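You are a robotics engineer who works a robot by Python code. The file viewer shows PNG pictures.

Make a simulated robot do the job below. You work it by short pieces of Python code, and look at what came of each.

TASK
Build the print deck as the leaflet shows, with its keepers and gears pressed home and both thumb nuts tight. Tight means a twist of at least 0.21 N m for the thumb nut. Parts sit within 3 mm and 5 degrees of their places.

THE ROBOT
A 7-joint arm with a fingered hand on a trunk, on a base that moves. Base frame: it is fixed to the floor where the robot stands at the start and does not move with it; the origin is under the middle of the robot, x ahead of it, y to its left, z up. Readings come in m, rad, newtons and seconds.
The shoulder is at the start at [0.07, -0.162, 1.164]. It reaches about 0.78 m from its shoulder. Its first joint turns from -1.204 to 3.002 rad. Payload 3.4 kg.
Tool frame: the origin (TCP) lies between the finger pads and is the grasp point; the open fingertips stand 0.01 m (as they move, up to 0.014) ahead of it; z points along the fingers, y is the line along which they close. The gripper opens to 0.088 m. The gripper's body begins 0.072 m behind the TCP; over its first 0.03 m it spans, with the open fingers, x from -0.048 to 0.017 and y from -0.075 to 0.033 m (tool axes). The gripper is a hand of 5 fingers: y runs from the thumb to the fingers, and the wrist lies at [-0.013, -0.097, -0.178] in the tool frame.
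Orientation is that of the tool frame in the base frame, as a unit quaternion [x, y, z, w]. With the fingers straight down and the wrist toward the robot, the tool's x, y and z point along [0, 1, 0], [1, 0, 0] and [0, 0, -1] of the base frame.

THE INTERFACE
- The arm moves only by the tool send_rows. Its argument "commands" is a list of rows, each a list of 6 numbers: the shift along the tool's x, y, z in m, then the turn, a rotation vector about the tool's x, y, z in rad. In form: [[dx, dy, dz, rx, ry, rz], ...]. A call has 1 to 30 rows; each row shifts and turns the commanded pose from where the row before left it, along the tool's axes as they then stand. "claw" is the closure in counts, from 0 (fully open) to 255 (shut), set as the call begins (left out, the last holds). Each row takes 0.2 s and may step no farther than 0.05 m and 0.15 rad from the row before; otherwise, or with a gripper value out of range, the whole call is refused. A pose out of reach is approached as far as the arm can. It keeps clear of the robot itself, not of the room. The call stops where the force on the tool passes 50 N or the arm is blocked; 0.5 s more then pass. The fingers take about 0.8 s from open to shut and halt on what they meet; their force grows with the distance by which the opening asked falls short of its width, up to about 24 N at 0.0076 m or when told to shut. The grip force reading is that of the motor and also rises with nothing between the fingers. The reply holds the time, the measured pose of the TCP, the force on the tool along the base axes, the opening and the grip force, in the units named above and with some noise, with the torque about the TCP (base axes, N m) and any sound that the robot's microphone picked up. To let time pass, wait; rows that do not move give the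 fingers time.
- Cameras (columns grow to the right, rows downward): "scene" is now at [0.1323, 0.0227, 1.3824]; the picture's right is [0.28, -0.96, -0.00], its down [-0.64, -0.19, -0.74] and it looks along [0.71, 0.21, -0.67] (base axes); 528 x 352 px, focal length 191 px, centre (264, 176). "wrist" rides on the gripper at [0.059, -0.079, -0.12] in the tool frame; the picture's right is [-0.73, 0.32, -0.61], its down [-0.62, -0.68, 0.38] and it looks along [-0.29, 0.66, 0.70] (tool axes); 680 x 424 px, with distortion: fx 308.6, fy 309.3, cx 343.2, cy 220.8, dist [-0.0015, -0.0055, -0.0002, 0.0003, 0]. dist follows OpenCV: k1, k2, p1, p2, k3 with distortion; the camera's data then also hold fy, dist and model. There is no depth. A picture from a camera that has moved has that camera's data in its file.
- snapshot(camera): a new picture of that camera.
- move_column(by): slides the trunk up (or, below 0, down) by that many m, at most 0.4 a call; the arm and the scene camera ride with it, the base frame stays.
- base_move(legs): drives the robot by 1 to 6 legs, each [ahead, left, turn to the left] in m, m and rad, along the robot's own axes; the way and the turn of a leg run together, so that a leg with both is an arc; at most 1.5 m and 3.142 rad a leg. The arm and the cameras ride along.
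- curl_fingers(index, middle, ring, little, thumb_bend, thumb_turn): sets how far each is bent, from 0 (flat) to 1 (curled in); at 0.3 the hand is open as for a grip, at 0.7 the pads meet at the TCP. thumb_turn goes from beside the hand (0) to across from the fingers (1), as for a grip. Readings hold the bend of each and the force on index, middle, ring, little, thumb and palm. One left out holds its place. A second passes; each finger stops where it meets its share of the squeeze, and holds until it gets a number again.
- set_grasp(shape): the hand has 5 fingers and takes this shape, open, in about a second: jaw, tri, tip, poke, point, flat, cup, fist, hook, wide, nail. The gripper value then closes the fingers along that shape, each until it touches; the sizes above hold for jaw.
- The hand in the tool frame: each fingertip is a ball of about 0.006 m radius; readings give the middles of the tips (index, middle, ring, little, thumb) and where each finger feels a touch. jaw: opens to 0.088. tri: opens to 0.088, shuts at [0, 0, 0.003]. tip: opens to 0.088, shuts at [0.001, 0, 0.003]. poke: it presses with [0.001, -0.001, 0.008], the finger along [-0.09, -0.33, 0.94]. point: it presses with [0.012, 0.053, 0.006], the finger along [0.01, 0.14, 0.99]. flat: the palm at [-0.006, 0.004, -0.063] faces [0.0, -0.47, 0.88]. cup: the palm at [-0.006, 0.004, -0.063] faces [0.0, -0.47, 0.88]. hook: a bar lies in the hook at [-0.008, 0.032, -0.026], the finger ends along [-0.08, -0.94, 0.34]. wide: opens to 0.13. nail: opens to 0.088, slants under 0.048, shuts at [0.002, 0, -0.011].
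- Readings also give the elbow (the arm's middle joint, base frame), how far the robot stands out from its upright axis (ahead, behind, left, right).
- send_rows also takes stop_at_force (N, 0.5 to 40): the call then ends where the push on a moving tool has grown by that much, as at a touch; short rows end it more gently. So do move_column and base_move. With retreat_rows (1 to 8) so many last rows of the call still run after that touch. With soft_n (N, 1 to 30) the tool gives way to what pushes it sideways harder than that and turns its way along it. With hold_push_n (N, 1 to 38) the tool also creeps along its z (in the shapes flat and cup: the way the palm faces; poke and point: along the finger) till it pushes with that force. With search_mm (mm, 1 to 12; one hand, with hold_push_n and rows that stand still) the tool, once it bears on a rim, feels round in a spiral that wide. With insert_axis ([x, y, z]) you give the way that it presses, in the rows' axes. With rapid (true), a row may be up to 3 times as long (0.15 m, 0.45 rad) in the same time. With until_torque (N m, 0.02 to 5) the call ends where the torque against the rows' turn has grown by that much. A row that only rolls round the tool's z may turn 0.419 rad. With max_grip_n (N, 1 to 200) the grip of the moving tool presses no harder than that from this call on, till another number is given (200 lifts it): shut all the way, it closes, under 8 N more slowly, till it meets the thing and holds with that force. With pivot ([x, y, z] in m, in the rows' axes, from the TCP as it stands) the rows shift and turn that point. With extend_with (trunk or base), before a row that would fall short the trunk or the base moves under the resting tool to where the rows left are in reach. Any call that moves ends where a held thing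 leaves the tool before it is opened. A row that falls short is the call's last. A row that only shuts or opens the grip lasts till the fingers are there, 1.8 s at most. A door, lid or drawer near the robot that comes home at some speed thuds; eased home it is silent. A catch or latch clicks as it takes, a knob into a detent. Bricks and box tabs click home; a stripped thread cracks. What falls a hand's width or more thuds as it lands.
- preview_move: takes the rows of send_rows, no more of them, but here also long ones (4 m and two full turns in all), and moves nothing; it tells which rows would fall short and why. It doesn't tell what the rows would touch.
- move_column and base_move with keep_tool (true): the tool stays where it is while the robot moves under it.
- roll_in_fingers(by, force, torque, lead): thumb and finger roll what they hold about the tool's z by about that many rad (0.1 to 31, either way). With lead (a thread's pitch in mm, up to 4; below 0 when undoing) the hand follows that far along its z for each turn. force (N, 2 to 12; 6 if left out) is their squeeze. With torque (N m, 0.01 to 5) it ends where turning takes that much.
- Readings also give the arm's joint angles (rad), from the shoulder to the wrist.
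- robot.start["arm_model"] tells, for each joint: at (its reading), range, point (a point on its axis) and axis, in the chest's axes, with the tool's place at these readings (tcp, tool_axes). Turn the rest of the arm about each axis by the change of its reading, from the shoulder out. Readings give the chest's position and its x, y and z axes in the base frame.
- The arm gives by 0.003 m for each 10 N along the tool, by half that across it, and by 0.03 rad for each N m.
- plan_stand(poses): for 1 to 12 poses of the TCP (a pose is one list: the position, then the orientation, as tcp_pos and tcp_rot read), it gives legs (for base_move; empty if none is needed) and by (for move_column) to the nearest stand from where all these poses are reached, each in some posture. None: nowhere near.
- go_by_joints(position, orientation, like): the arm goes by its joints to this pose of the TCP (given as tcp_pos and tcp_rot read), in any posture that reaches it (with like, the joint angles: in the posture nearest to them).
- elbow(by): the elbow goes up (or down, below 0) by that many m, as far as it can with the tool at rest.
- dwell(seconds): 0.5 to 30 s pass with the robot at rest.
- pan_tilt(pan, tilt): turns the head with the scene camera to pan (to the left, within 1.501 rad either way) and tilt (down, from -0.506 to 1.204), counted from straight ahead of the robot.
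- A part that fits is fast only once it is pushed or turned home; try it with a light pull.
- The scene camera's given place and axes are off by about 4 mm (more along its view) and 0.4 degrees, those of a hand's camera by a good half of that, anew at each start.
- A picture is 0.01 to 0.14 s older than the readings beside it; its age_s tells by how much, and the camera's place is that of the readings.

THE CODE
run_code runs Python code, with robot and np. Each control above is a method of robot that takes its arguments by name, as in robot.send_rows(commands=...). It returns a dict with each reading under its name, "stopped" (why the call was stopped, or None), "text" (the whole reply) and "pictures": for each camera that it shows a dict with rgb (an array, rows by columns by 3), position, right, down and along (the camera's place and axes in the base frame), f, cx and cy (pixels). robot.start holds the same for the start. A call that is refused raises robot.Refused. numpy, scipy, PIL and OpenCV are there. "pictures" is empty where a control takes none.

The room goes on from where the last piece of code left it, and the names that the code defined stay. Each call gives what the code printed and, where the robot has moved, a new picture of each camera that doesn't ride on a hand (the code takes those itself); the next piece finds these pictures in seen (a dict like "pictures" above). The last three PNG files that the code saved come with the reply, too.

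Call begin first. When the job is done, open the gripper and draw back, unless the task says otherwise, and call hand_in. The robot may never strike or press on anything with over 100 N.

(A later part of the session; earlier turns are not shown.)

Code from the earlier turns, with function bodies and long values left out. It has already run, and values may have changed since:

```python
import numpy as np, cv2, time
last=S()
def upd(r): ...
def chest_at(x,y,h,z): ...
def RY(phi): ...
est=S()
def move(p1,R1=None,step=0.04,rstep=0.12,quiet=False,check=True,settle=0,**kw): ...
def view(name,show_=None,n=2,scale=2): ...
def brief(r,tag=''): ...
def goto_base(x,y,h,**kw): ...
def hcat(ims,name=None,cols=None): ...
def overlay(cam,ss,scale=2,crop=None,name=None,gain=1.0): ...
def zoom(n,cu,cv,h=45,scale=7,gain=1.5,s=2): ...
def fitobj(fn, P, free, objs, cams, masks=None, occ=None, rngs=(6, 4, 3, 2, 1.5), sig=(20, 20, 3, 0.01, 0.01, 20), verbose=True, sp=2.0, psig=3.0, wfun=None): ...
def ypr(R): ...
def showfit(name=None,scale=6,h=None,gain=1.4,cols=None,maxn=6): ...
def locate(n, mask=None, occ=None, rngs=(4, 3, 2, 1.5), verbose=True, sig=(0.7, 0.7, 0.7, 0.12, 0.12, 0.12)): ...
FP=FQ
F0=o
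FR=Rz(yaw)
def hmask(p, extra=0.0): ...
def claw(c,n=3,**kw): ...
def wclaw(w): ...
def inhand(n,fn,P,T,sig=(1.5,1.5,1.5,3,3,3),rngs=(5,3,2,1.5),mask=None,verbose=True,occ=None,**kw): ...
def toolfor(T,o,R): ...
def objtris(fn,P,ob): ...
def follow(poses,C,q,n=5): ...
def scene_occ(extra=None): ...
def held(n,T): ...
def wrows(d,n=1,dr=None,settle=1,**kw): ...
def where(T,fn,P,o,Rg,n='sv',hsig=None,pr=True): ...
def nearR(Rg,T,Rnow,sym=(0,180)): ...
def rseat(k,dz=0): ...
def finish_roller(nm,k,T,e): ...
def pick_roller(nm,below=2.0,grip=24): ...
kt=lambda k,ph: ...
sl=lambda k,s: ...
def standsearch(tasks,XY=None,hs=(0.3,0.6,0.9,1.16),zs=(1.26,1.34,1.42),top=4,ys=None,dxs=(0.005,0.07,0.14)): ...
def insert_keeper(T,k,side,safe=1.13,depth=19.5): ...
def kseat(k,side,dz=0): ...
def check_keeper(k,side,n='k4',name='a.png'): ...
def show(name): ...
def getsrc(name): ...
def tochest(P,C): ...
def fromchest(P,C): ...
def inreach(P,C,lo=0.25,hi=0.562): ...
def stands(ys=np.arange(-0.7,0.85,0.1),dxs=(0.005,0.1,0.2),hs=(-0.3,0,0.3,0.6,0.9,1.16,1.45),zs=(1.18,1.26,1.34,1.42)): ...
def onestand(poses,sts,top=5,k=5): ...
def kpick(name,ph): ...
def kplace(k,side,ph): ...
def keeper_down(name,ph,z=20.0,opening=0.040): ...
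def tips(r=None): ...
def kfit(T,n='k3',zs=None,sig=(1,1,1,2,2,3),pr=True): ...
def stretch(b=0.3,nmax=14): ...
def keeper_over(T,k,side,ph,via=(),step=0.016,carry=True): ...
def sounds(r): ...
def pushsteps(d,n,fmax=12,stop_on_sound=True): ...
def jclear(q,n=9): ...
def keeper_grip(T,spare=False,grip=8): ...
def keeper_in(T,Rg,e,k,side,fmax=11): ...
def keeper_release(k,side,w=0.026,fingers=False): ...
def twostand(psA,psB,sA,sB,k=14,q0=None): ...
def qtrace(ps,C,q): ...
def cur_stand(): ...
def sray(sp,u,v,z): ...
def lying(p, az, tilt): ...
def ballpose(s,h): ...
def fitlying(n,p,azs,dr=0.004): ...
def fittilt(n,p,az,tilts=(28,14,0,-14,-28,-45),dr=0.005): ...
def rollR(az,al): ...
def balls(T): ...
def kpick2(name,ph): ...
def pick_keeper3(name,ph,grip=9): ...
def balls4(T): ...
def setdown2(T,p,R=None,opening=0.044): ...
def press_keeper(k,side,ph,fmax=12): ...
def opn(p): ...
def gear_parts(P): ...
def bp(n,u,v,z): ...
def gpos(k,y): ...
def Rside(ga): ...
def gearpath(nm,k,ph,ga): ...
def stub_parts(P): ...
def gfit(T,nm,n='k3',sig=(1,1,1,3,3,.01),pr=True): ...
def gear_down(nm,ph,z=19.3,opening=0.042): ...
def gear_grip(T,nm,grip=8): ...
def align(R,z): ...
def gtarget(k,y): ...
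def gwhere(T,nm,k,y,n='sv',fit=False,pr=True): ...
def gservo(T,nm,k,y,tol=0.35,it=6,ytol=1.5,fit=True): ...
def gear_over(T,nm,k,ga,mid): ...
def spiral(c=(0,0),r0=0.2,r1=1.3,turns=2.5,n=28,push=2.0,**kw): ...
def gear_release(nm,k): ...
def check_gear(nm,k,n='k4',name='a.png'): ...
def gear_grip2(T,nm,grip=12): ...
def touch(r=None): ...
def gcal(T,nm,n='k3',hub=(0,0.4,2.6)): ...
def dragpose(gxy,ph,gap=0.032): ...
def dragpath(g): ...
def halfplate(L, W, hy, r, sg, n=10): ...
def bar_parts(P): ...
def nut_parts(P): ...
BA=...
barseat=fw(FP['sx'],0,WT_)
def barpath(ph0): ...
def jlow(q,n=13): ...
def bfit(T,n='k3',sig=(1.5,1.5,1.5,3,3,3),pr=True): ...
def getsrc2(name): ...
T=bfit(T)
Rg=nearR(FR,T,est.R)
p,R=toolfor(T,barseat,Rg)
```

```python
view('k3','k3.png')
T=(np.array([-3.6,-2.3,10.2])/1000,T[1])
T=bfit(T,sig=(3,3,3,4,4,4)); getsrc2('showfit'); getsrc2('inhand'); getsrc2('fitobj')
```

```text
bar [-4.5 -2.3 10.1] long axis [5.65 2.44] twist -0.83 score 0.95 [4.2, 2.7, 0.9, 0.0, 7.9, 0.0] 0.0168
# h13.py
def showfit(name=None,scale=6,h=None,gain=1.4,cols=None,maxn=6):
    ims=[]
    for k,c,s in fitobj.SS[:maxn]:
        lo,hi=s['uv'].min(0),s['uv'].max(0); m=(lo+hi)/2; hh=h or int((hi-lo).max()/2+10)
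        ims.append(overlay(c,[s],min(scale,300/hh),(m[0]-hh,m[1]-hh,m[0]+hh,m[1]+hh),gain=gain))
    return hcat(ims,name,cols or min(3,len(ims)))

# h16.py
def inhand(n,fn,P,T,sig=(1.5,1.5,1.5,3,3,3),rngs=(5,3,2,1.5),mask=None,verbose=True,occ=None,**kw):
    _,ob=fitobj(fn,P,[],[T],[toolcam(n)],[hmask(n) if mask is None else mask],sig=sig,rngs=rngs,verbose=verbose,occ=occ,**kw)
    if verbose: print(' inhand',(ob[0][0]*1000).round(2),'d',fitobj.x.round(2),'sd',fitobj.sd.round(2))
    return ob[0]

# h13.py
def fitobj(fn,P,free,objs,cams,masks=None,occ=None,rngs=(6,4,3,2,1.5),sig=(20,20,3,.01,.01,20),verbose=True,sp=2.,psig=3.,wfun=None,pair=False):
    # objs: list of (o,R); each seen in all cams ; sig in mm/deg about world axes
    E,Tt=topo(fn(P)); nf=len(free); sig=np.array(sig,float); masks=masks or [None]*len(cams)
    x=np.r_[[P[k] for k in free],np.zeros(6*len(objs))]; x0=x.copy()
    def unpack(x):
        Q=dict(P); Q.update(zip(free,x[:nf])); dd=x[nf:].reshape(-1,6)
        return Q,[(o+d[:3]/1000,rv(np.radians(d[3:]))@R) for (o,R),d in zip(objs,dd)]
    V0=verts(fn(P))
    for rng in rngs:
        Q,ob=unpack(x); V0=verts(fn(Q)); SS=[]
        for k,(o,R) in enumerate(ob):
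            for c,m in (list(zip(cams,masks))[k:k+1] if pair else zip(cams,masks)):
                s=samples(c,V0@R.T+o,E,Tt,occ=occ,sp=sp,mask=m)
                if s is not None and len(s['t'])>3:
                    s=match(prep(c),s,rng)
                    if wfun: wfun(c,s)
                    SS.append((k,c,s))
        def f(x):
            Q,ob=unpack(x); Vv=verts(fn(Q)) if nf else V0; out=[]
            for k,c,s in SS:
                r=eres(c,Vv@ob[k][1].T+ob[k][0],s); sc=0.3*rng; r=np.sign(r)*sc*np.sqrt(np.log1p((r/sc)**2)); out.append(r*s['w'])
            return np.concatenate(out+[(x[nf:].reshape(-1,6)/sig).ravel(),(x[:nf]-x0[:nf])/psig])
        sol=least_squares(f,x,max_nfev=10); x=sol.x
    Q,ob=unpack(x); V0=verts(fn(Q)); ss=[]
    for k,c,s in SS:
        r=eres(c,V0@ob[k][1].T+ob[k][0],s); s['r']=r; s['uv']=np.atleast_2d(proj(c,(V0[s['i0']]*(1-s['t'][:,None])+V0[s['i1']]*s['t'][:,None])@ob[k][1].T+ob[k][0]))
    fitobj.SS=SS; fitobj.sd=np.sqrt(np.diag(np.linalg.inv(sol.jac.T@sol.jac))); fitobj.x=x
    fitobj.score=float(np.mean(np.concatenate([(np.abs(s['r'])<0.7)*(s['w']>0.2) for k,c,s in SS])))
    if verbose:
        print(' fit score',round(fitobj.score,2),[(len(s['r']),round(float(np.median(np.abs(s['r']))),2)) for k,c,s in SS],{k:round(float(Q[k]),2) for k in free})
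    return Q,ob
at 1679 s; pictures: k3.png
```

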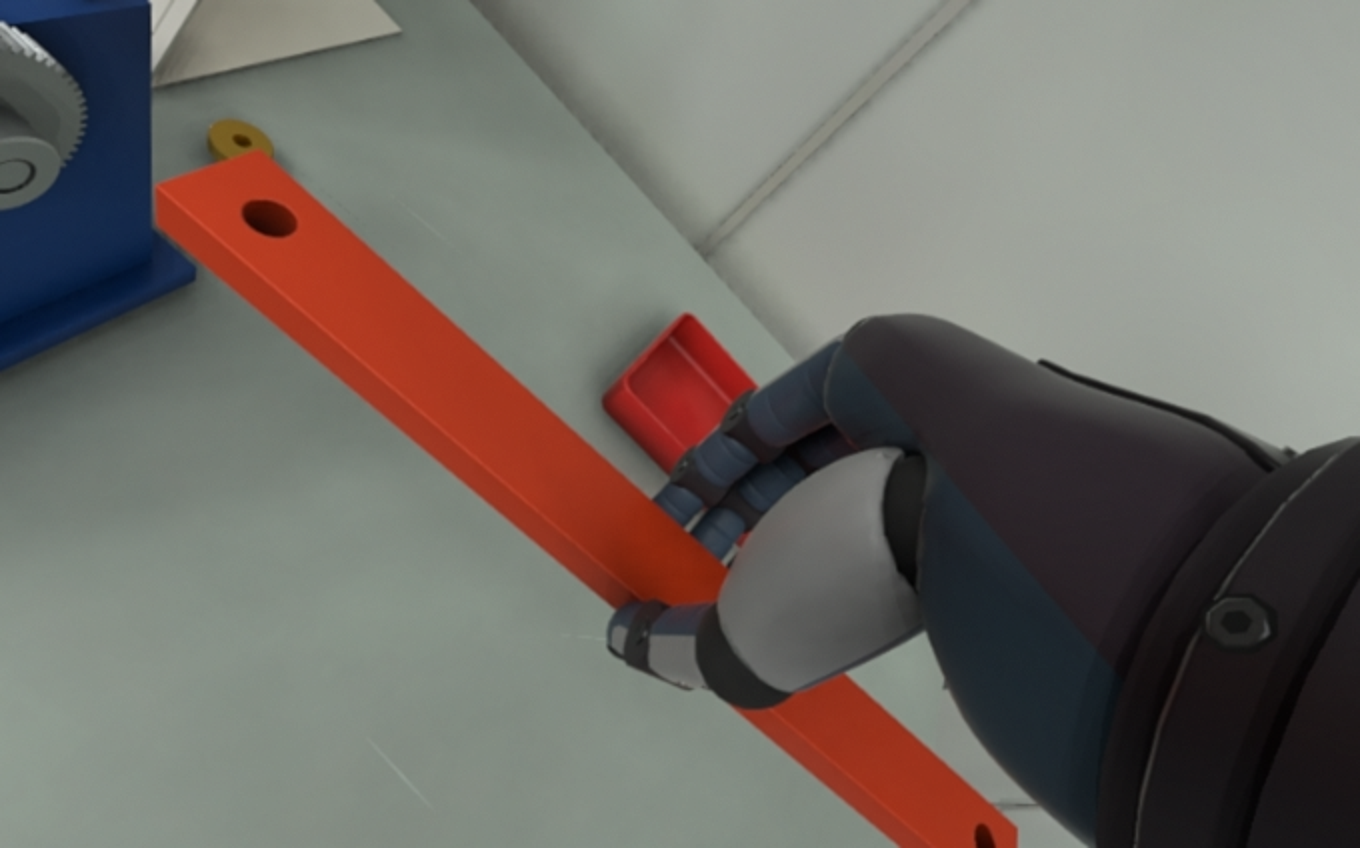

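```python
view('NB1')
upd(robot.dwell(seconds=2)); T=bfit(T)
Rg=nearR(FR,T,est.R); p,R=toolfor(T,barseat,Rg); print(p,ypr(R))
q=np.array(last.r['joint angles']); print(q, last.r['robot x, y, heading'], [k for k in last.r.keys()])
print(last.r.get('chest'))
for y in (0.15,0.2,0.25,0.3,0.35):
    Cc=chest_at(0.217,y,0.912,1.40)
    p0=est.p+[0,y+0.002,0]
    ps=[(p0,est.R),(p+[0,0,0.06],R),(p,R)]
    print(y,follow(ps,Cc,q)[0],qtrace(ps,Cc,q)[-1])
```

```text
bar [-4.1 -1.8 10.2] long axis [5.05 1.35] twist 0.13 score 0.96 [4.9, 2.7, 0.7, 0.0, 8.3, 0.0] 0.0175
[0.8366 0.2228 1.0206] [179.75  -1.33  96.79]
[ 0.075  1.936 -1.227  1.957 -0.087 -0.475  2.454] [0.216, -0.0017, 0.912] ['stopped', 'text', 'clock', 'tcp_pos', 'tcp_rot', 'contact_force', 'mean force', 'torque', 'gripper_width', 'finger_force', 'shape', 'bend', 'finger forces', 'fingertips', 'touch', 'joint angles', 'elbow', 'trunk travel left (down, up)', 'robot x, y, heading', 'stands out', 'chest position', 'chest axes', 'head pan, tilt', 'pictures']
None
0.15 -1 [-1.12  2.17  0.05  1.74  0.47 -0.61  2.43]
0.2 0.030000000000000027 [-1.12  2.    0.05  1.75  0.31 -0.62  2.4 ]
0.25 0.5479699999999998 [-0.44  1.57 -0.33  1.76  0.43 -0.69  1.79]
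0.3 0.5479699999999998 [-0.23  1.71 -0.76  1.74  0.22 -0.51  2.13]
0.35 0.5479699999999998 [-0.    1.75 -1.11  1.68 -0.03 -0.39  2.38]
at 1681 s; pictures: scene
```

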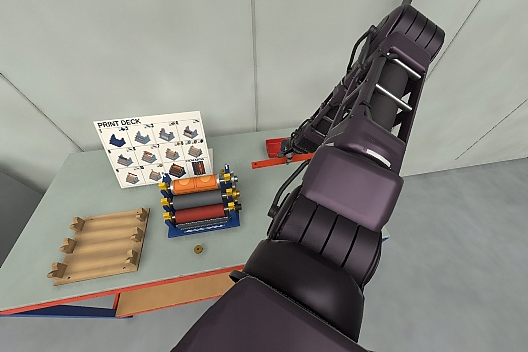

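```python
move([0.80,-0.13,1.078],est.R,step=0.008,settle=1,quiet=True)
goto_base(0.214,0.30,0.912,stop_at_force=10)
T=bfit(T,sig=(2,2,2,3,3,3)); view('k3','k3.png')
```

```text
base [0.2153, 0.306, 0.907] [0.7991, 0.1732, 1.0783] None
 bar [-4.8 -2.2 10. ] long axis [5.97 0.71] twist -1.26 score 0.97 [4.6, 2.1, 1.3, 0.0, 8.1, 0.1] 0.0174
at 1688 s; pictures: scene, k3.png
```

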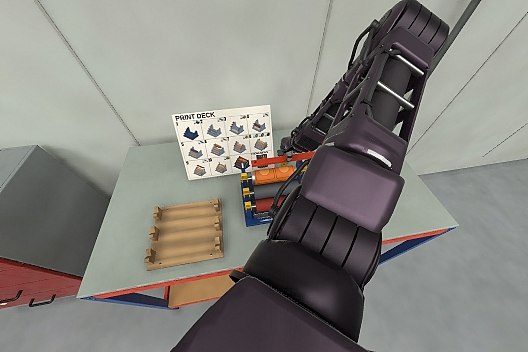

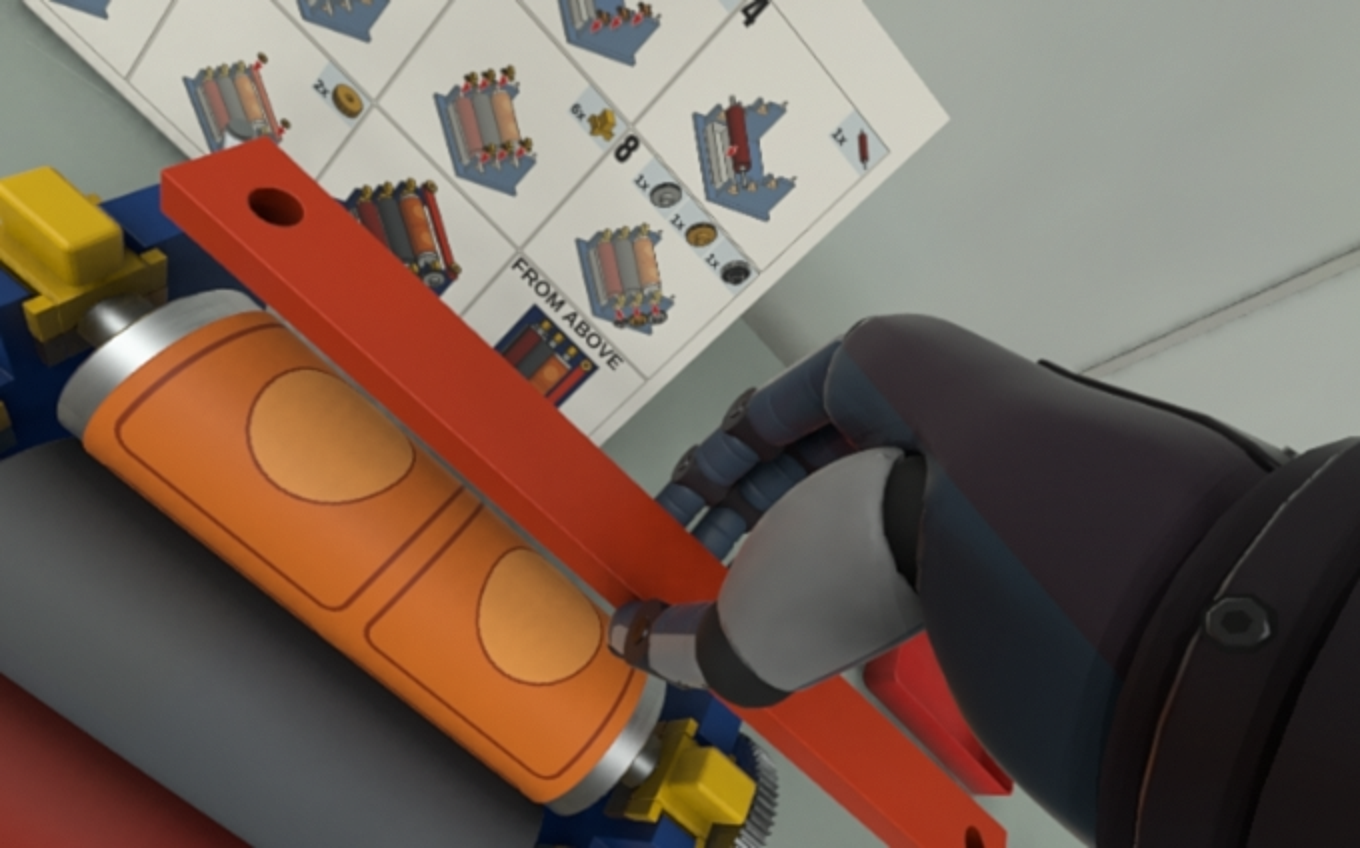

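```python
Rg=nearR(FR,T,est.R); o1=barseat+[0,0,0.040]
p,R=toolfor(T,o1,Rg); print(p,ypr(R))
move(p,R,step=0.008,rstep=0.03,settle=2)
T=bfit(T,sig=(2,2,2,3,3,3))
e,er,T=where(T,bar_parts,BA,barseat,Rg)
view('k3','k3.png'); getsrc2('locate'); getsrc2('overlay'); print(FP)
```

```text
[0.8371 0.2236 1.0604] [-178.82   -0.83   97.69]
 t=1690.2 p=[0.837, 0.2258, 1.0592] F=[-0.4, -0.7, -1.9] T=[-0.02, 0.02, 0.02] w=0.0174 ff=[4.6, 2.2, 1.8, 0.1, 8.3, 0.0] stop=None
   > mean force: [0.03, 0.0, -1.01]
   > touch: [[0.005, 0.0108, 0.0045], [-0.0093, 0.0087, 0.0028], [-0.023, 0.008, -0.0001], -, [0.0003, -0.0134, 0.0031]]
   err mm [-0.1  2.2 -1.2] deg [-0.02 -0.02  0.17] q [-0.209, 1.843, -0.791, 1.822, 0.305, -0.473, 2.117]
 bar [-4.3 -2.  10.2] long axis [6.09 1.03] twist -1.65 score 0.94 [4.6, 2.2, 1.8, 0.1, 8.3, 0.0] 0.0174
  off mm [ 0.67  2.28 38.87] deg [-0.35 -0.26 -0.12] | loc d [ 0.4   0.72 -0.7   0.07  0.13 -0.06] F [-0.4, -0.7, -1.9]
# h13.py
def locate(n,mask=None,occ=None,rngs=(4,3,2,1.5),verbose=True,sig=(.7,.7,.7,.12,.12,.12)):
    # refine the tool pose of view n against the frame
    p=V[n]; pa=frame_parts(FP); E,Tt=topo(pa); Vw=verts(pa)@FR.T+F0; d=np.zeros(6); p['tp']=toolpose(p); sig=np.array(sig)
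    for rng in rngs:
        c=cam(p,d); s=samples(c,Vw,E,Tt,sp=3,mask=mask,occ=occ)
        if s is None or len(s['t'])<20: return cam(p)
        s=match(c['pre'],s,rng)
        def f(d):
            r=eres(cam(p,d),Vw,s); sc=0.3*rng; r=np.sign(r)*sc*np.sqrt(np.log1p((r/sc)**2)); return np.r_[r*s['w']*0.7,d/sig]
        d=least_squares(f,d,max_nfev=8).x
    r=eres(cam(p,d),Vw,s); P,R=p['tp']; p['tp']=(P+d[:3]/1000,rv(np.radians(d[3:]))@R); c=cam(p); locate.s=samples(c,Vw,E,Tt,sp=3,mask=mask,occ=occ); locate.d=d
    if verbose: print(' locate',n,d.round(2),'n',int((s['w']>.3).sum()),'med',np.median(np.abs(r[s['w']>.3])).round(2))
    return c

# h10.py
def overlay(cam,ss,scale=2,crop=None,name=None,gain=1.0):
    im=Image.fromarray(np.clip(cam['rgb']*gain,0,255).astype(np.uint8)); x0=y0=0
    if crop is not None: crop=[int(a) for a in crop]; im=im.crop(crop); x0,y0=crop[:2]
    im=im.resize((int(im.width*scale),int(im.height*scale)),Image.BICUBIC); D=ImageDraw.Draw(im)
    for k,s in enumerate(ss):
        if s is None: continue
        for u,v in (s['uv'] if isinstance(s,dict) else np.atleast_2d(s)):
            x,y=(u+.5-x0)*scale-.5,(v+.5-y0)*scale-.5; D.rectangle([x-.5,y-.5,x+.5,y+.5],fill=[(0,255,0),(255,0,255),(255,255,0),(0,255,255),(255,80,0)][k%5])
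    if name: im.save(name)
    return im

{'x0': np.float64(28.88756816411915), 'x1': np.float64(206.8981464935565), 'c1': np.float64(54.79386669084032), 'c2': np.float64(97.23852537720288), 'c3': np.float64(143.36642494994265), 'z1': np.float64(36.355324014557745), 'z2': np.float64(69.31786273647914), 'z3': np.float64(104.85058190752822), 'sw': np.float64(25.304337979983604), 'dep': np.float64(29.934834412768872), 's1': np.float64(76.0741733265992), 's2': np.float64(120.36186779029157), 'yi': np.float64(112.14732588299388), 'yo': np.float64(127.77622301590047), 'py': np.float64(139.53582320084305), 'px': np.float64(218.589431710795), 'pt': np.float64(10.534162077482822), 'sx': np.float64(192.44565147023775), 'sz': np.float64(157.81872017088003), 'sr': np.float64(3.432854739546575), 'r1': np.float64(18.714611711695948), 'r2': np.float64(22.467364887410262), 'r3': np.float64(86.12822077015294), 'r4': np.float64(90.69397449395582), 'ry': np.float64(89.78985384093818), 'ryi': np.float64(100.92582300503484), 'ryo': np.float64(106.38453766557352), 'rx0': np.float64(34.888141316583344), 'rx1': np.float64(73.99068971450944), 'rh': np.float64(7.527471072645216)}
at 1690 s; pictures: scene, k3.png
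```

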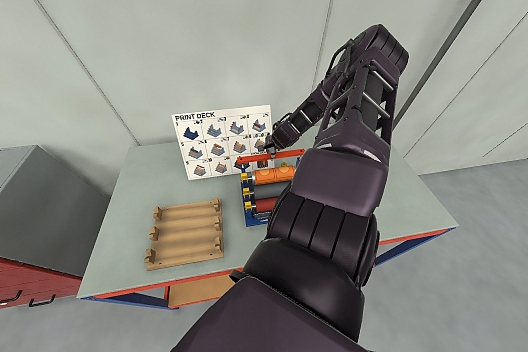

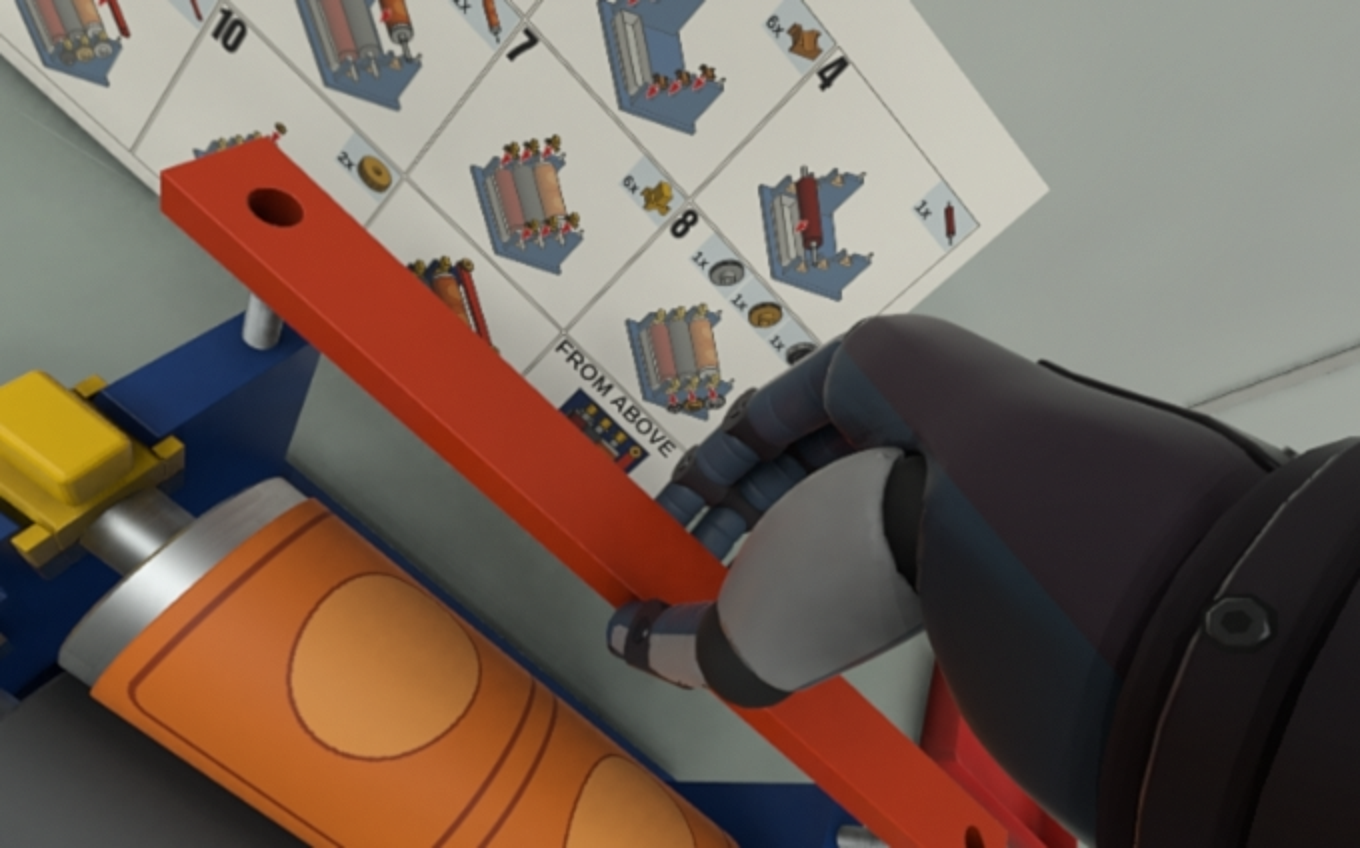

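```python
src='''
def bwhere(T,n='bw',pr=True,sig=(2,2,2,3,3,3)):
    T=bfit(T,n=n,sig=sig,pr=False); sc=fitobj.score; bwhere.SS=fitobj.SS
    if sc<0.8:
        T=inhand(n,bar_parts,BA,T,sig=(3,3,3,4,4,4),mask=hmask(n,0.0008),verbose=False,rngs=(14,10,6,3,2,1.5)); sc=fitobj.score; bwhere.SS=fitobj.SS
    m=hmask(n,0.001)
    c=locate(n,m,occ=scene_occ(objtris(bar_parts,BA,held(n,T))),verbose=False,sig=(1,1,1,.15,.15,.15))
    o,R=held(n,T); H=[]
    for s in (1,-1):
        h=FR.T@(o+R@np.array([0,s*BA['hy']/1000,0])-F0)*1000; H.append(h)
    H.sort(key=lambda h:-h[1]); eL=H[0]-[FP['sx'],120,FP['sz']]; eR=H[1]-[FP['sx'],-120,FP['sz']]
    tw=np.degrees(np.arcsin((FR.T@R[:,2])[0]))
    if pr: print(' L',eL.round(1),'R',eR.round(1),'twist',round(tw,1),'sc',round(sc,2),'T',(T[0]*1000).round(1),'loc',locate.d[:3].round(1),'F',last.r.get('mean force') or last.r['contact_force'],last.r['finger forces'])
    bwhere.c=c
    return T,eL,eR
'''
open('h46.py','w').write(src); exec(src)
for i in range(5):
    T,eL,eR=bwhere(T); upd(robot.dwell(seconds=0.5))
im=overlay(bwhere.c,[locate.s,bwhere.SS[0][2]],2,name='a.png')
```

```text
L [ 1.   2.4 15. ] R [ 0.4  2.3 16.6] twist -0.2 sc 0.93 T [-4.3 -2.  10.2] loc [ 0.4  0.7 -0.7] F [0.03, 0.0, -1.01] [4.6, 2.2, 1.8, 0.1, 8.3, 0.0]
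 L [-0.6  2.4 15.6] R [ 2.   2.3 15.9] twist 0.0 sc 0.91 T [-4.2 -1.9 10.2] loc [ 0.3  0.7 -0.7] F [-0.3, -0.13, -1.25] [4.6, 2.4, 1.8, 0.1, 8.7, 0.0]
 L [-0.6  2.3 15.7] R [ 2.1  2.2 16. ] twist 0.1 sc 0.91 T [-4.3 -1.9 10.2] loc [ 0.4  0.7 -0.7] F [-0.24, -0.26, -1.43] [4.6, 2.3, 1.8, 0.1, 8.7, 0.1]
 L [-0.6  2.3 15.7] R [ 2.1  2.2 16. ] twist 0.0 sc 0.92 T [-4.3 -1.9 10.2] loc [ 0.4  0.6 -0.7] F [0.21, 0.07, -1.32] [4.6, 2.3, 1.8, 0.1, 8.8, 0.0]
 L [ 1.2  2.5 15.6] R [ 0.3  2.4 16. ] twist 0.2 sc 0.93 T [-4.1 -1.8 10.2] loc [ 0.4  0.7 -0.7] F [-0.28, 0.21, -1.08] [5.1, 2.2, 1.4, 0.1, 8.8, 0.0]
at 1693 s; pictures: scene, a.png
```

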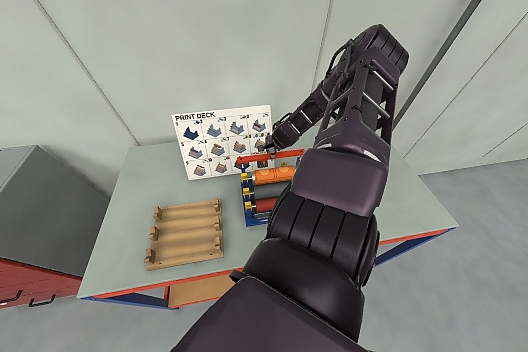

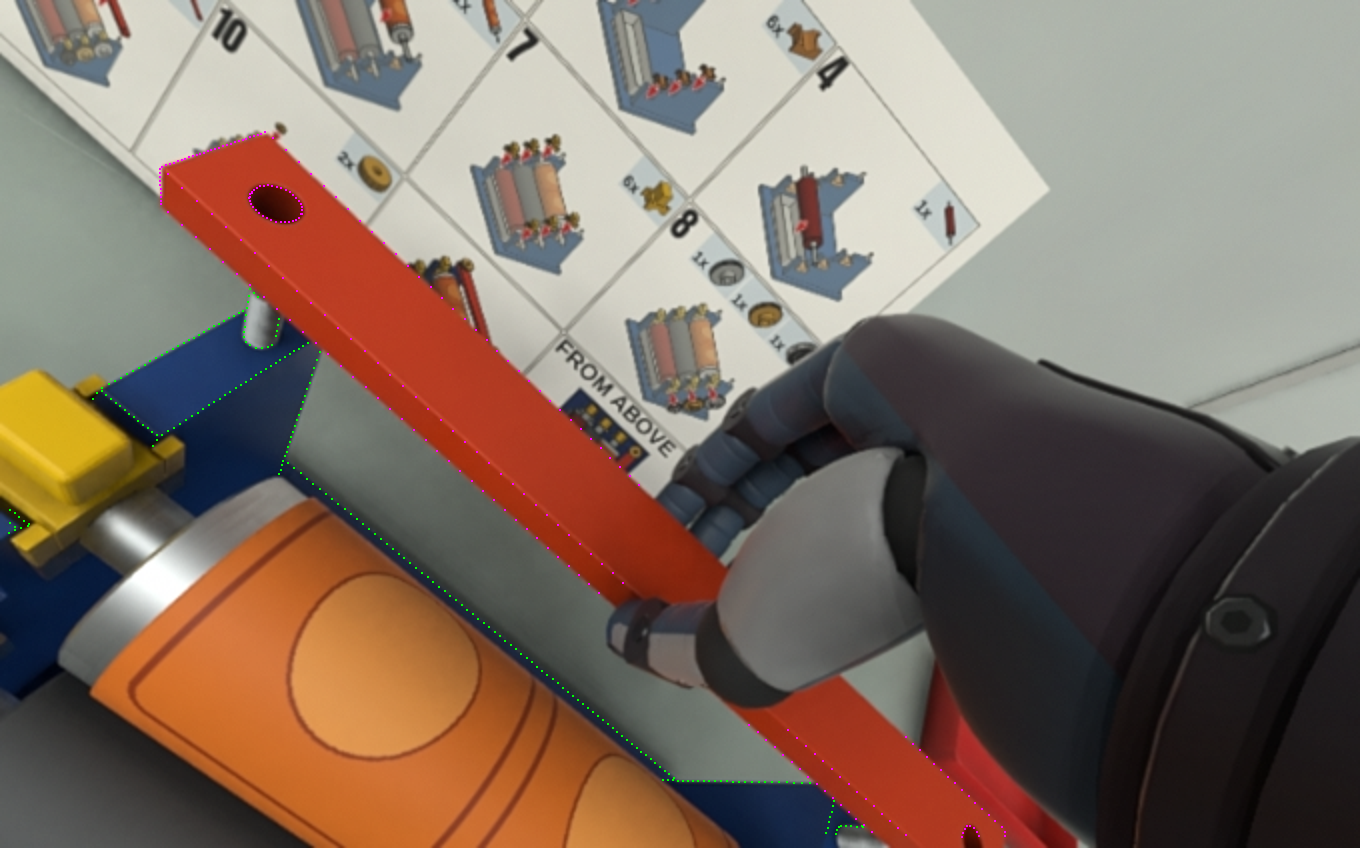

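```python
wrows(FR@np.array([-0.7,-2.3,-11.5]),n=4,settle=2)
for i in range(3):
    T,eL,eR=bwhere(T); upd(robot.dwell(seconds=0.5))
im=overlay(bwhere.c,[locate.s,bwhere.SS[0][2]],2,name='a.png')
```

```text
L [ 0.5 -0.5  5. ] R [-0.2 -0.6  5.6] twist 0.1 sc 0.95 T [-4.3 -1.9 10.2] loc [ 0.4 -0.   0.8] F [0.21, 0.09, -1.05] [5.1, 2.4, 1.4, 0.1, 8.7, 0.0]
 L [ 0.5 -0.6  5.6] R [-0.1 -0.7  5. ] twist 0.7 sc 0.95 T [-4.3 -1.8 10.3] loc [ 0.4 -0.1  0.8] F [-0.17, -0.15, -0.47] [5.3, 1.6, 1.7, 0.0, 8.5, 0.0]
 L [ 0.6 -0.6  5.7] R [-0.1 -0.7  5.1] twist 0.7 sc 0.95 T [-4.3 -1.8 10.3] loc [ 0.4 -0.1  0.9] F [0.38, 0.29, -1.43] [5.3, 1.7, 1.8, 0.0, 8.5, 0.0]
at 1696 s; pictures: scene, a.png
```

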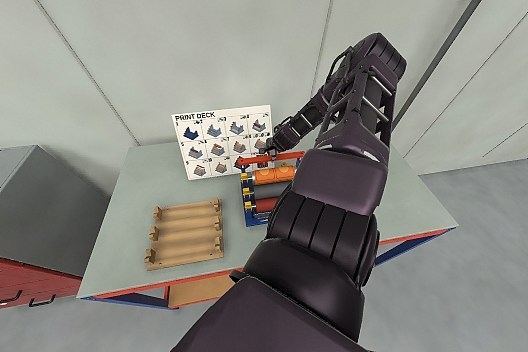

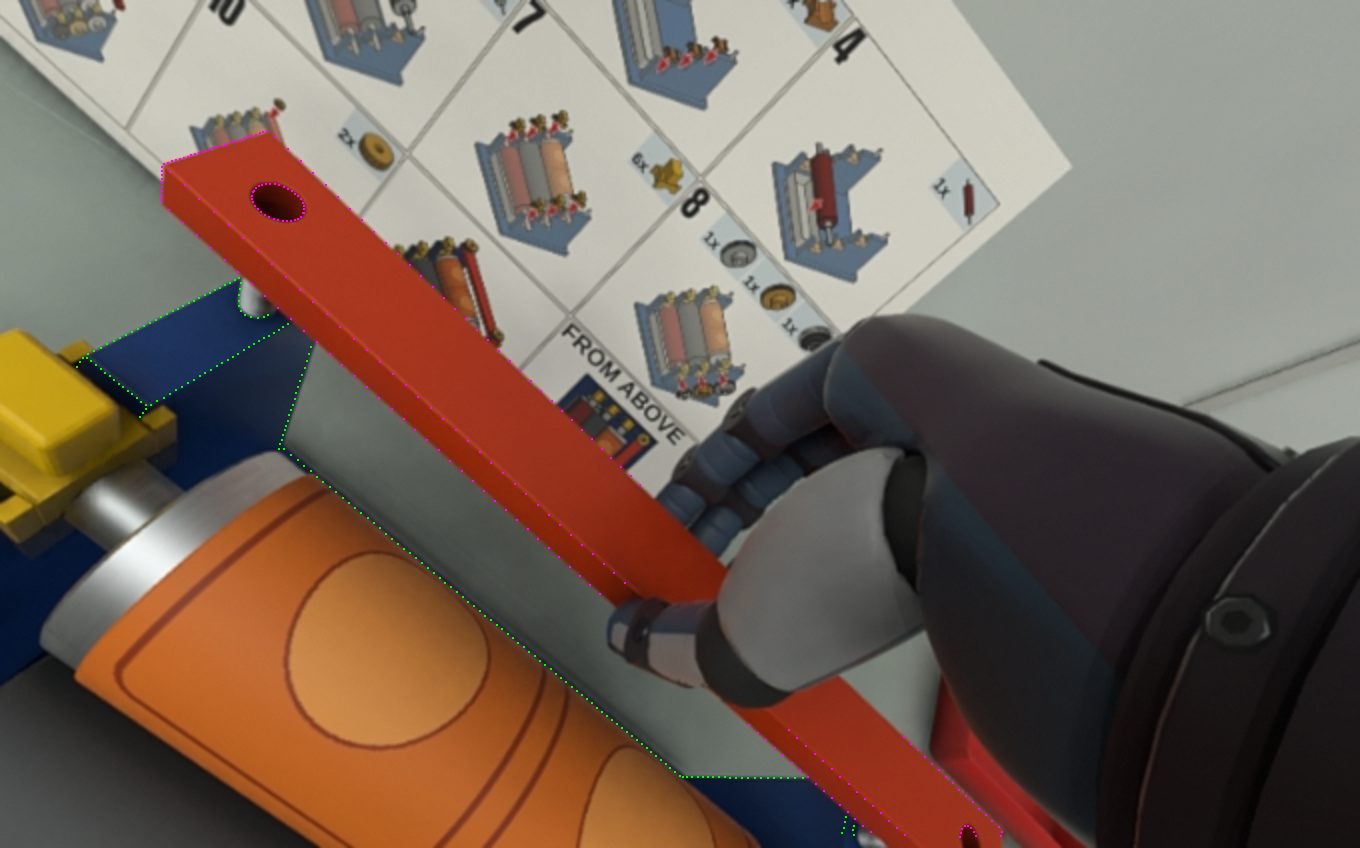

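```python
wrows(FR@np.array([-0.2,0.6,-3.5]),n=2,settle=2); T,eL,eR=bwhere(T)
m=(eL+eR)/2
wrows(FR@np.array([-0.6*m[0],-0.6*m[1],-3.5]),n=3,settle=2); T,eL,eR=bwhere(T)
im=overlay(bwhere.c,[locate.s,bwhere.SS[0][2]],2,name='a.png')
```

```text
L [ 1.  -0.6  0.5] R [ 0.1 -0.7 -0.6] twist 0.8 sc 0.96 T [-4.3 -1.8 10.3] loc [ 0.2 -0.4 -0.2] F [0.1, 0.01, -1.4] [5.1, 1.9, 1.6, 0.0, 8.4, 0.0]
 L [ 0.2  0.  -3.1] R [-1.  -0.1 -4.2] twist 0.9 sc 0.97 T [-4.3 -1.8 10.3] loc [-0.1 -0.3 -0.5] F [-0.3, -0.05, -0.87] [5.2, 1.8, 1.6, 0.0, 8.7, 0.0]
at 1698 s; pictures: scene, a.png
```

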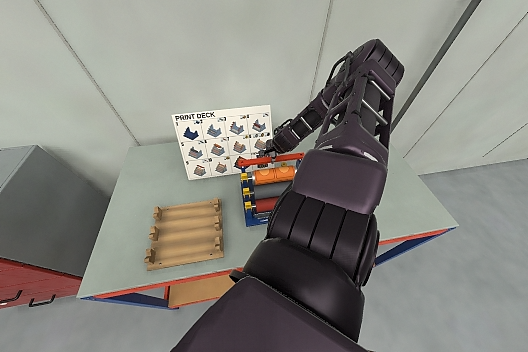

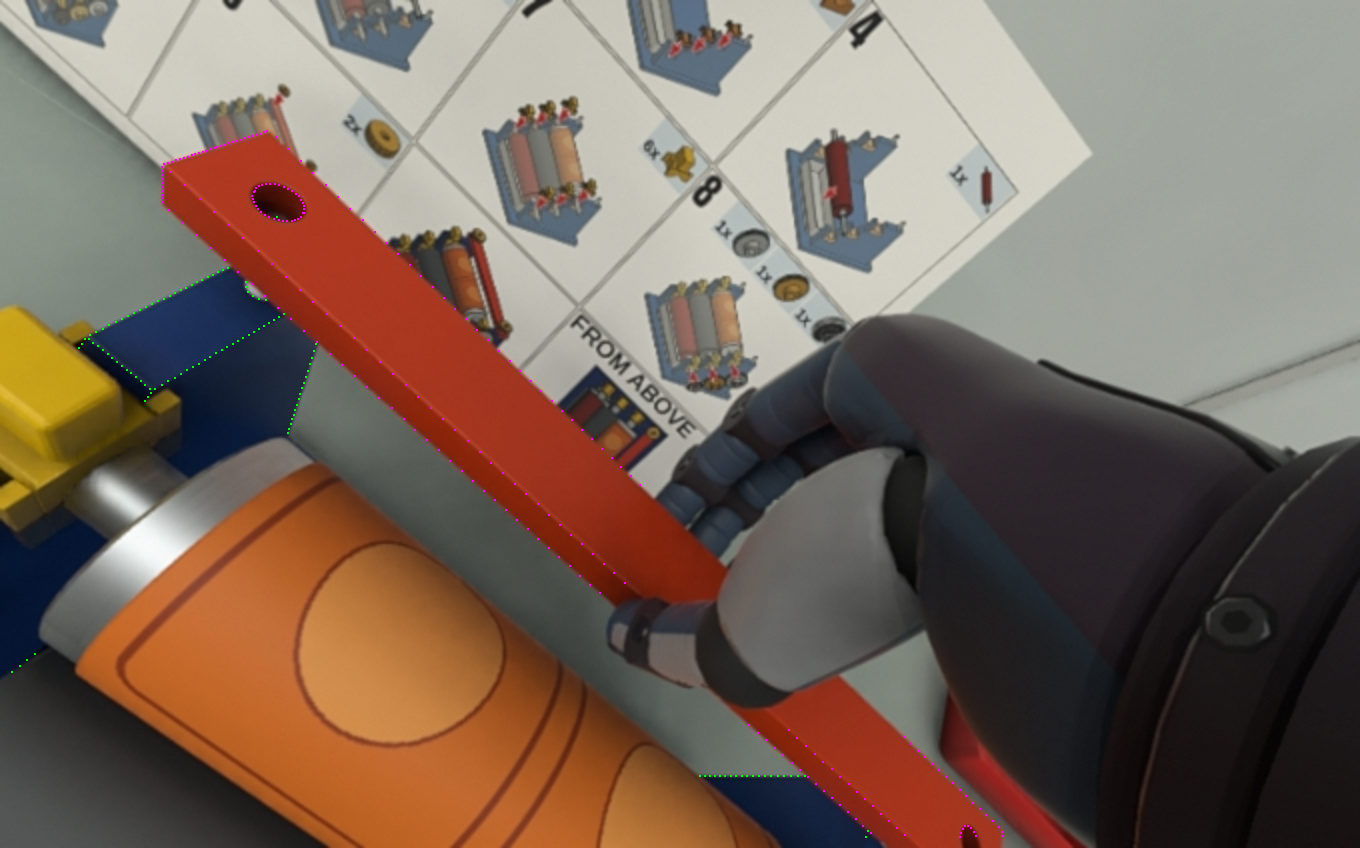

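```python
for i in range(4):
    m=(eL+eR)/2
    wrows(FR@np.array([-0.5*m[0],-0.5*m[1],-4]),n=3,settle=3); T,eL,eR=bwhere(T)
    F=np.array(last.r['mean force'])
    if F[2]>1.0 or np.hypot(F[0],F[1])>2.5 or abs(eL[2]-eR[2])>4: print('check'); break
im=overlay(bwhere.c,[locate.s,bwhere.SS[0][2]],2,name='a.png')
```

```text
L [-0.7  0.5 -4.3] R [ -0.9   0.4 -10.7] twist 1.2 sc 0.94 T [-4.1 -2.  10.2] loc [ 0.3  0.3 -0.2] F [0.39, 0.0, -1.03] [5.4, 2.0, 1.7, 0.1, 8.4, 0.0]
check
at 1700 s; pictures: scene, a.png
```

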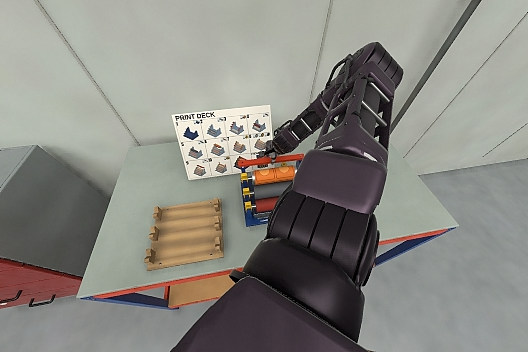

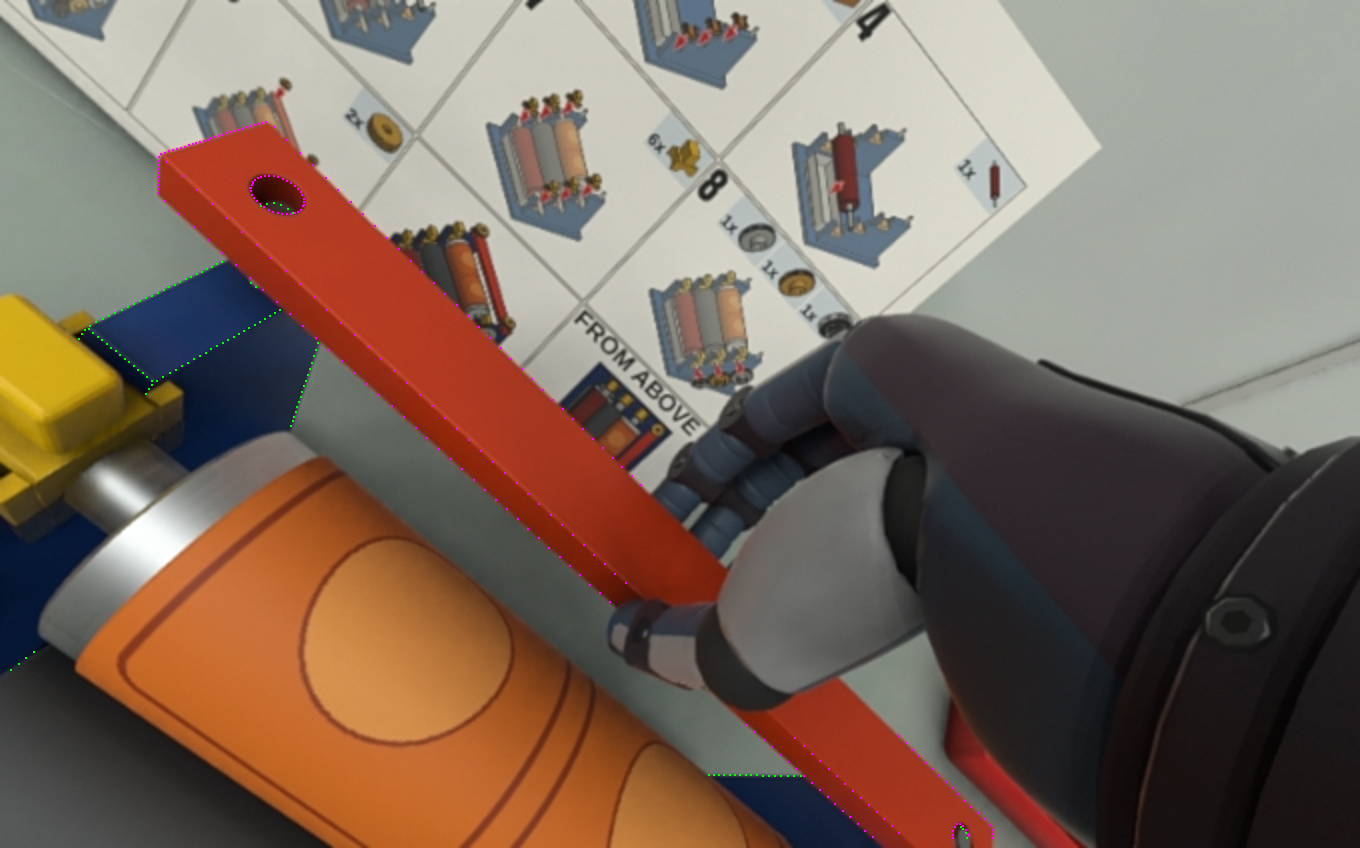

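```python
a=zoom('bw',277,200,h=35,scale=8,gain=2.2); b=zoom('bw',962,820,h=35,scale=8,gain=2.0)
hcat([a,b],'a.png',2); print(last.r['torque'],last.r['mean force'])
```

```text
[0.03, -0.01, 0.0] [0.39, 0.0, -1.03]
at 1700 s; pictures: a.png
```

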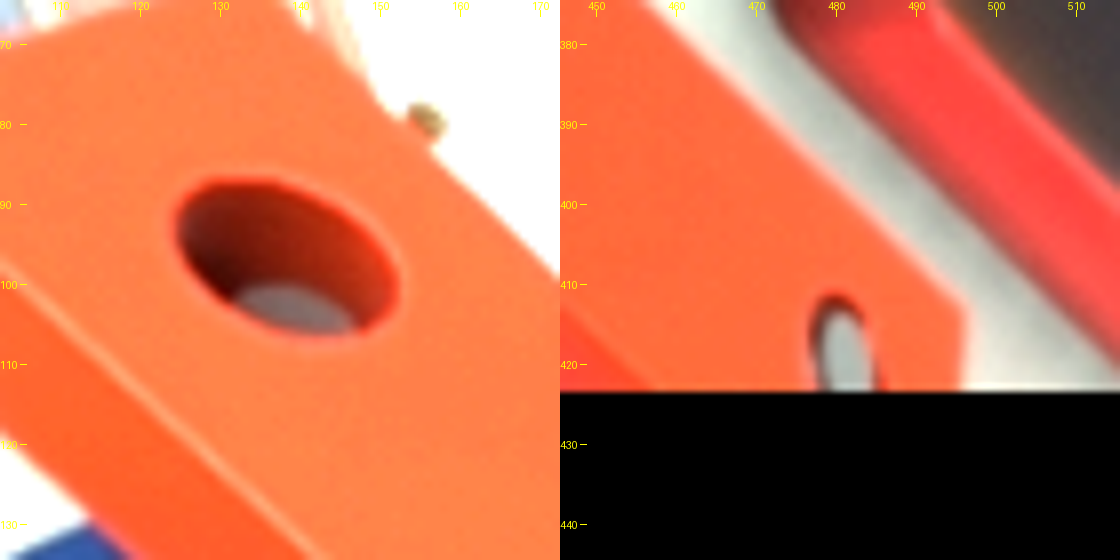

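```python
for i in range(5):
    m=(eL+eR)/2
    dz=min(3.5,m[2]+23-0.3)
    if dz<0.5: break
    wrows(FR@np.array([-0.9*m[0]+0.1,-0.8*m[1],-dz]),n=3,settle=3); T,eL,eR=bwhere(T)
    F=np.array(last.r['mean force'])
    if F[2]>1.0 or np.hypot(F[0],F[1])>2.5 or abs(eL[2]-eR[2])>12: print('check'); break
im=overlay(bwhere.c,[locate.s,bwhere.SS[0][2]],2,name='a.png')
```

```text
L [-0.8  0.5 -8.1] R [ -0.6   0.5 -14.4] twist 1.5 sc 0.95 T [-4.1 -2.1 10.2] loc [-0.2 -0.1 -0.2] F [0.02, 0.24, -0.89] [4.9, 1.7, 1.9, 0.0, 8.5, 0.1]
 L [  0.   -0.9 -13.3] R [ -0.6  -1.  -16.8] twist 0.7 sc 0.93 T [-4.4 -2.1 10.6] loc [ 0.1 -0.5 -0.4] F [0.2, -0.28, -1.02] [4.7, 1.7, 2.4, 0.0, 8.7, 0.0]
 L [  0.7  -0.1 -16.2] R [  0.4  -0.2 -19.7] twist 0.7 sc 0.91 T [-4.4 -2.2 10.6] loc [ 0.2 -0.3 -0.2] F [0.04, 0.49, -1.17] [4.7, 1.7, 2.1, 0.0, 8.7, 0.1]
 L [  0.5  -0.5 -21.6] R [ -0.8  -0.6 -23.1] twist 0.7 sc 0.9 T [-4.3 -2.1 10.5] loc [-0.  -0.2 -0.1] F [-0.03, -0.21, -0.79] [4.9, 1.7, 2.4, 0.0, 8.8, 0.1]
at 1705 s; pictures: scene, a.png
```

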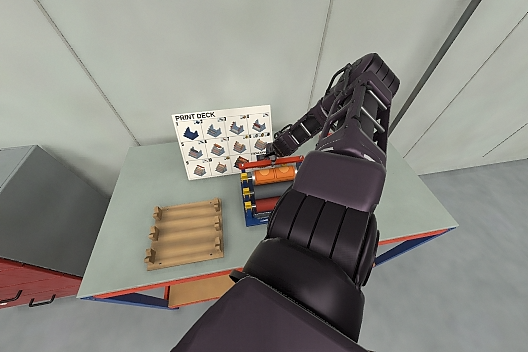

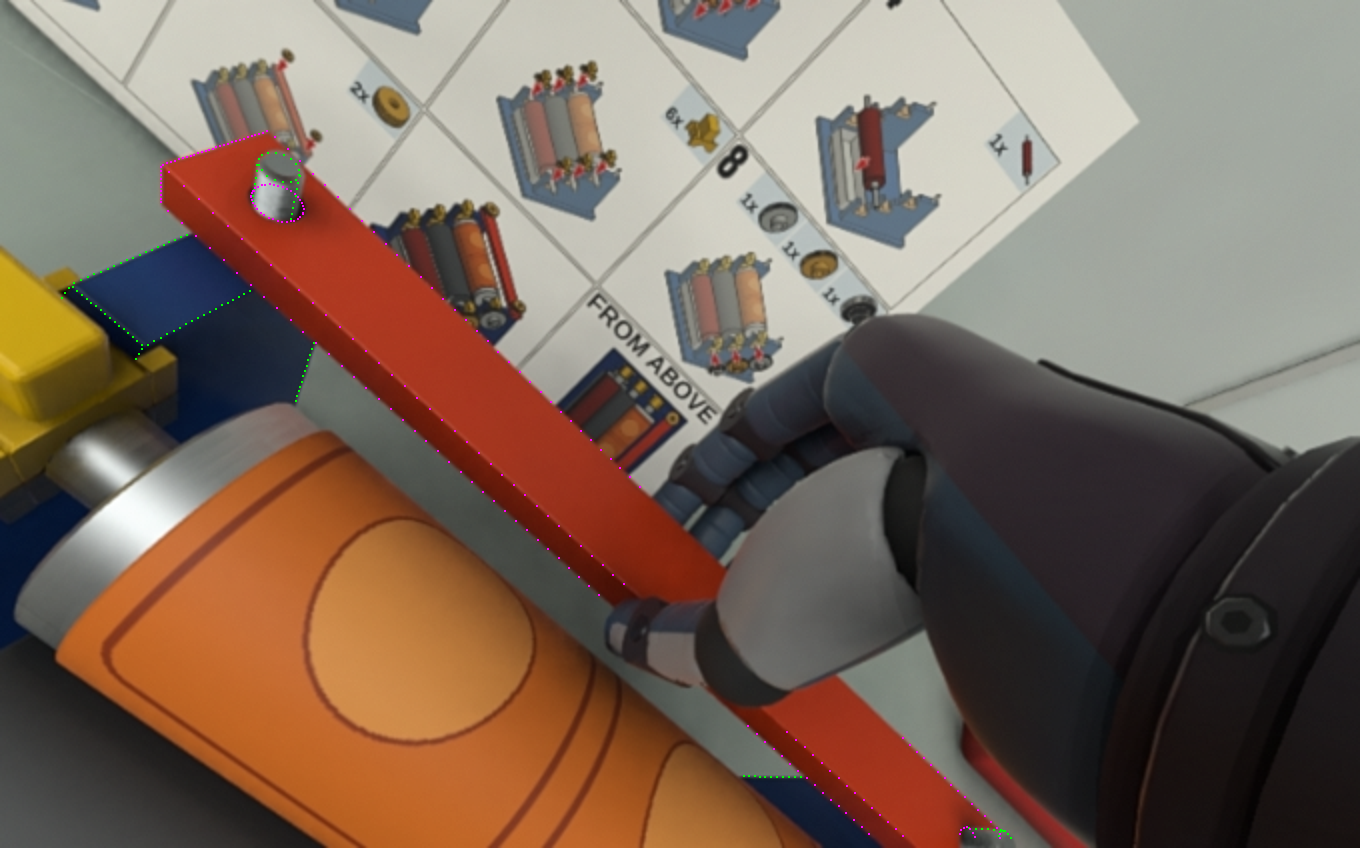

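```python
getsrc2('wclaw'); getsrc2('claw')
wrows([0,0,-1.6],n=2,settle=3); T,eL,eR=bwhere(T); brief(last.r)
```

```text
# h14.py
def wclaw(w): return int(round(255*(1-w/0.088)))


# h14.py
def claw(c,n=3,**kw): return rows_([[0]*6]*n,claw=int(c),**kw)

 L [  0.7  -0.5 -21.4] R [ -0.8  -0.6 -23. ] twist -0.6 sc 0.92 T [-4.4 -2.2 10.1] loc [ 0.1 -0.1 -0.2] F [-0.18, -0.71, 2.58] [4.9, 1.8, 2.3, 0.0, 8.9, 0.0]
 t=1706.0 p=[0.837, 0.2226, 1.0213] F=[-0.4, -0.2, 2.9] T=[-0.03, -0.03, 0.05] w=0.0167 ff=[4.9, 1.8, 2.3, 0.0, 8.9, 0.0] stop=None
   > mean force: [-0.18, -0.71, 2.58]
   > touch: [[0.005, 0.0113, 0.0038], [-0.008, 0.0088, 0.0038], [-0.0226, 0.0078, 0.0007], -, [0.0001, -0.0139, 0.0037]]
at 1706 s; pictures: scene
```

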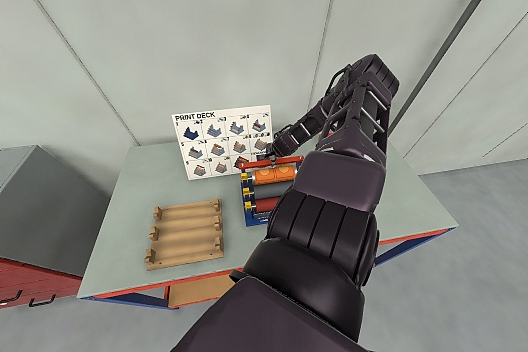

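```python
wrows([0,0,0.7],n=1,settle=1)
r=claw(wclaw(0.026),n=4); brief(r)
r=wrows([0,0,16],n=4,settle=1); brief(r)
r=wrows([0,0,34],n=4,settle=2); brief(r)
view('B1','a.png')
```

```text
t=1708.1 p=[0.8363, 0.2236, 1.021] F=[-0.9, -0.2, 0.6] T=[-0.02, 0.01, 0.04] w=0.0238 ff=[0.1, 0.0, 0.1, 0.0, 0.2, 0.1] stop=None
   > mean force: [-0.04, -0.06, 0.38]
   > touch: [-, -, -, -, [-0.0004, -0.0143, 0.0027]]
 t=1709.3 p=[0.8365, 0.2225, 1.0374] F=[-0.6, -1.1, 0.6] T=[0.0, 0.0, -0.01] w=0.0237 ff=[0.2, 0.0, 0.0, 0.1, 0.1, 0.0] stop=None
 t=1710.5 p=[0.835, 0.2243, 1.0705] F=[0.5, 0.6, -0.5] T=[0.05, -0.02, 0.03] w=0.0237 ff=[0.1, 0.0, 0.1, 0.1, 0.0, 0.1] stop=None
   > mean force: [-0.24, -0.31, 0.21]
at 1711 s; pictures: scene, a.png
```

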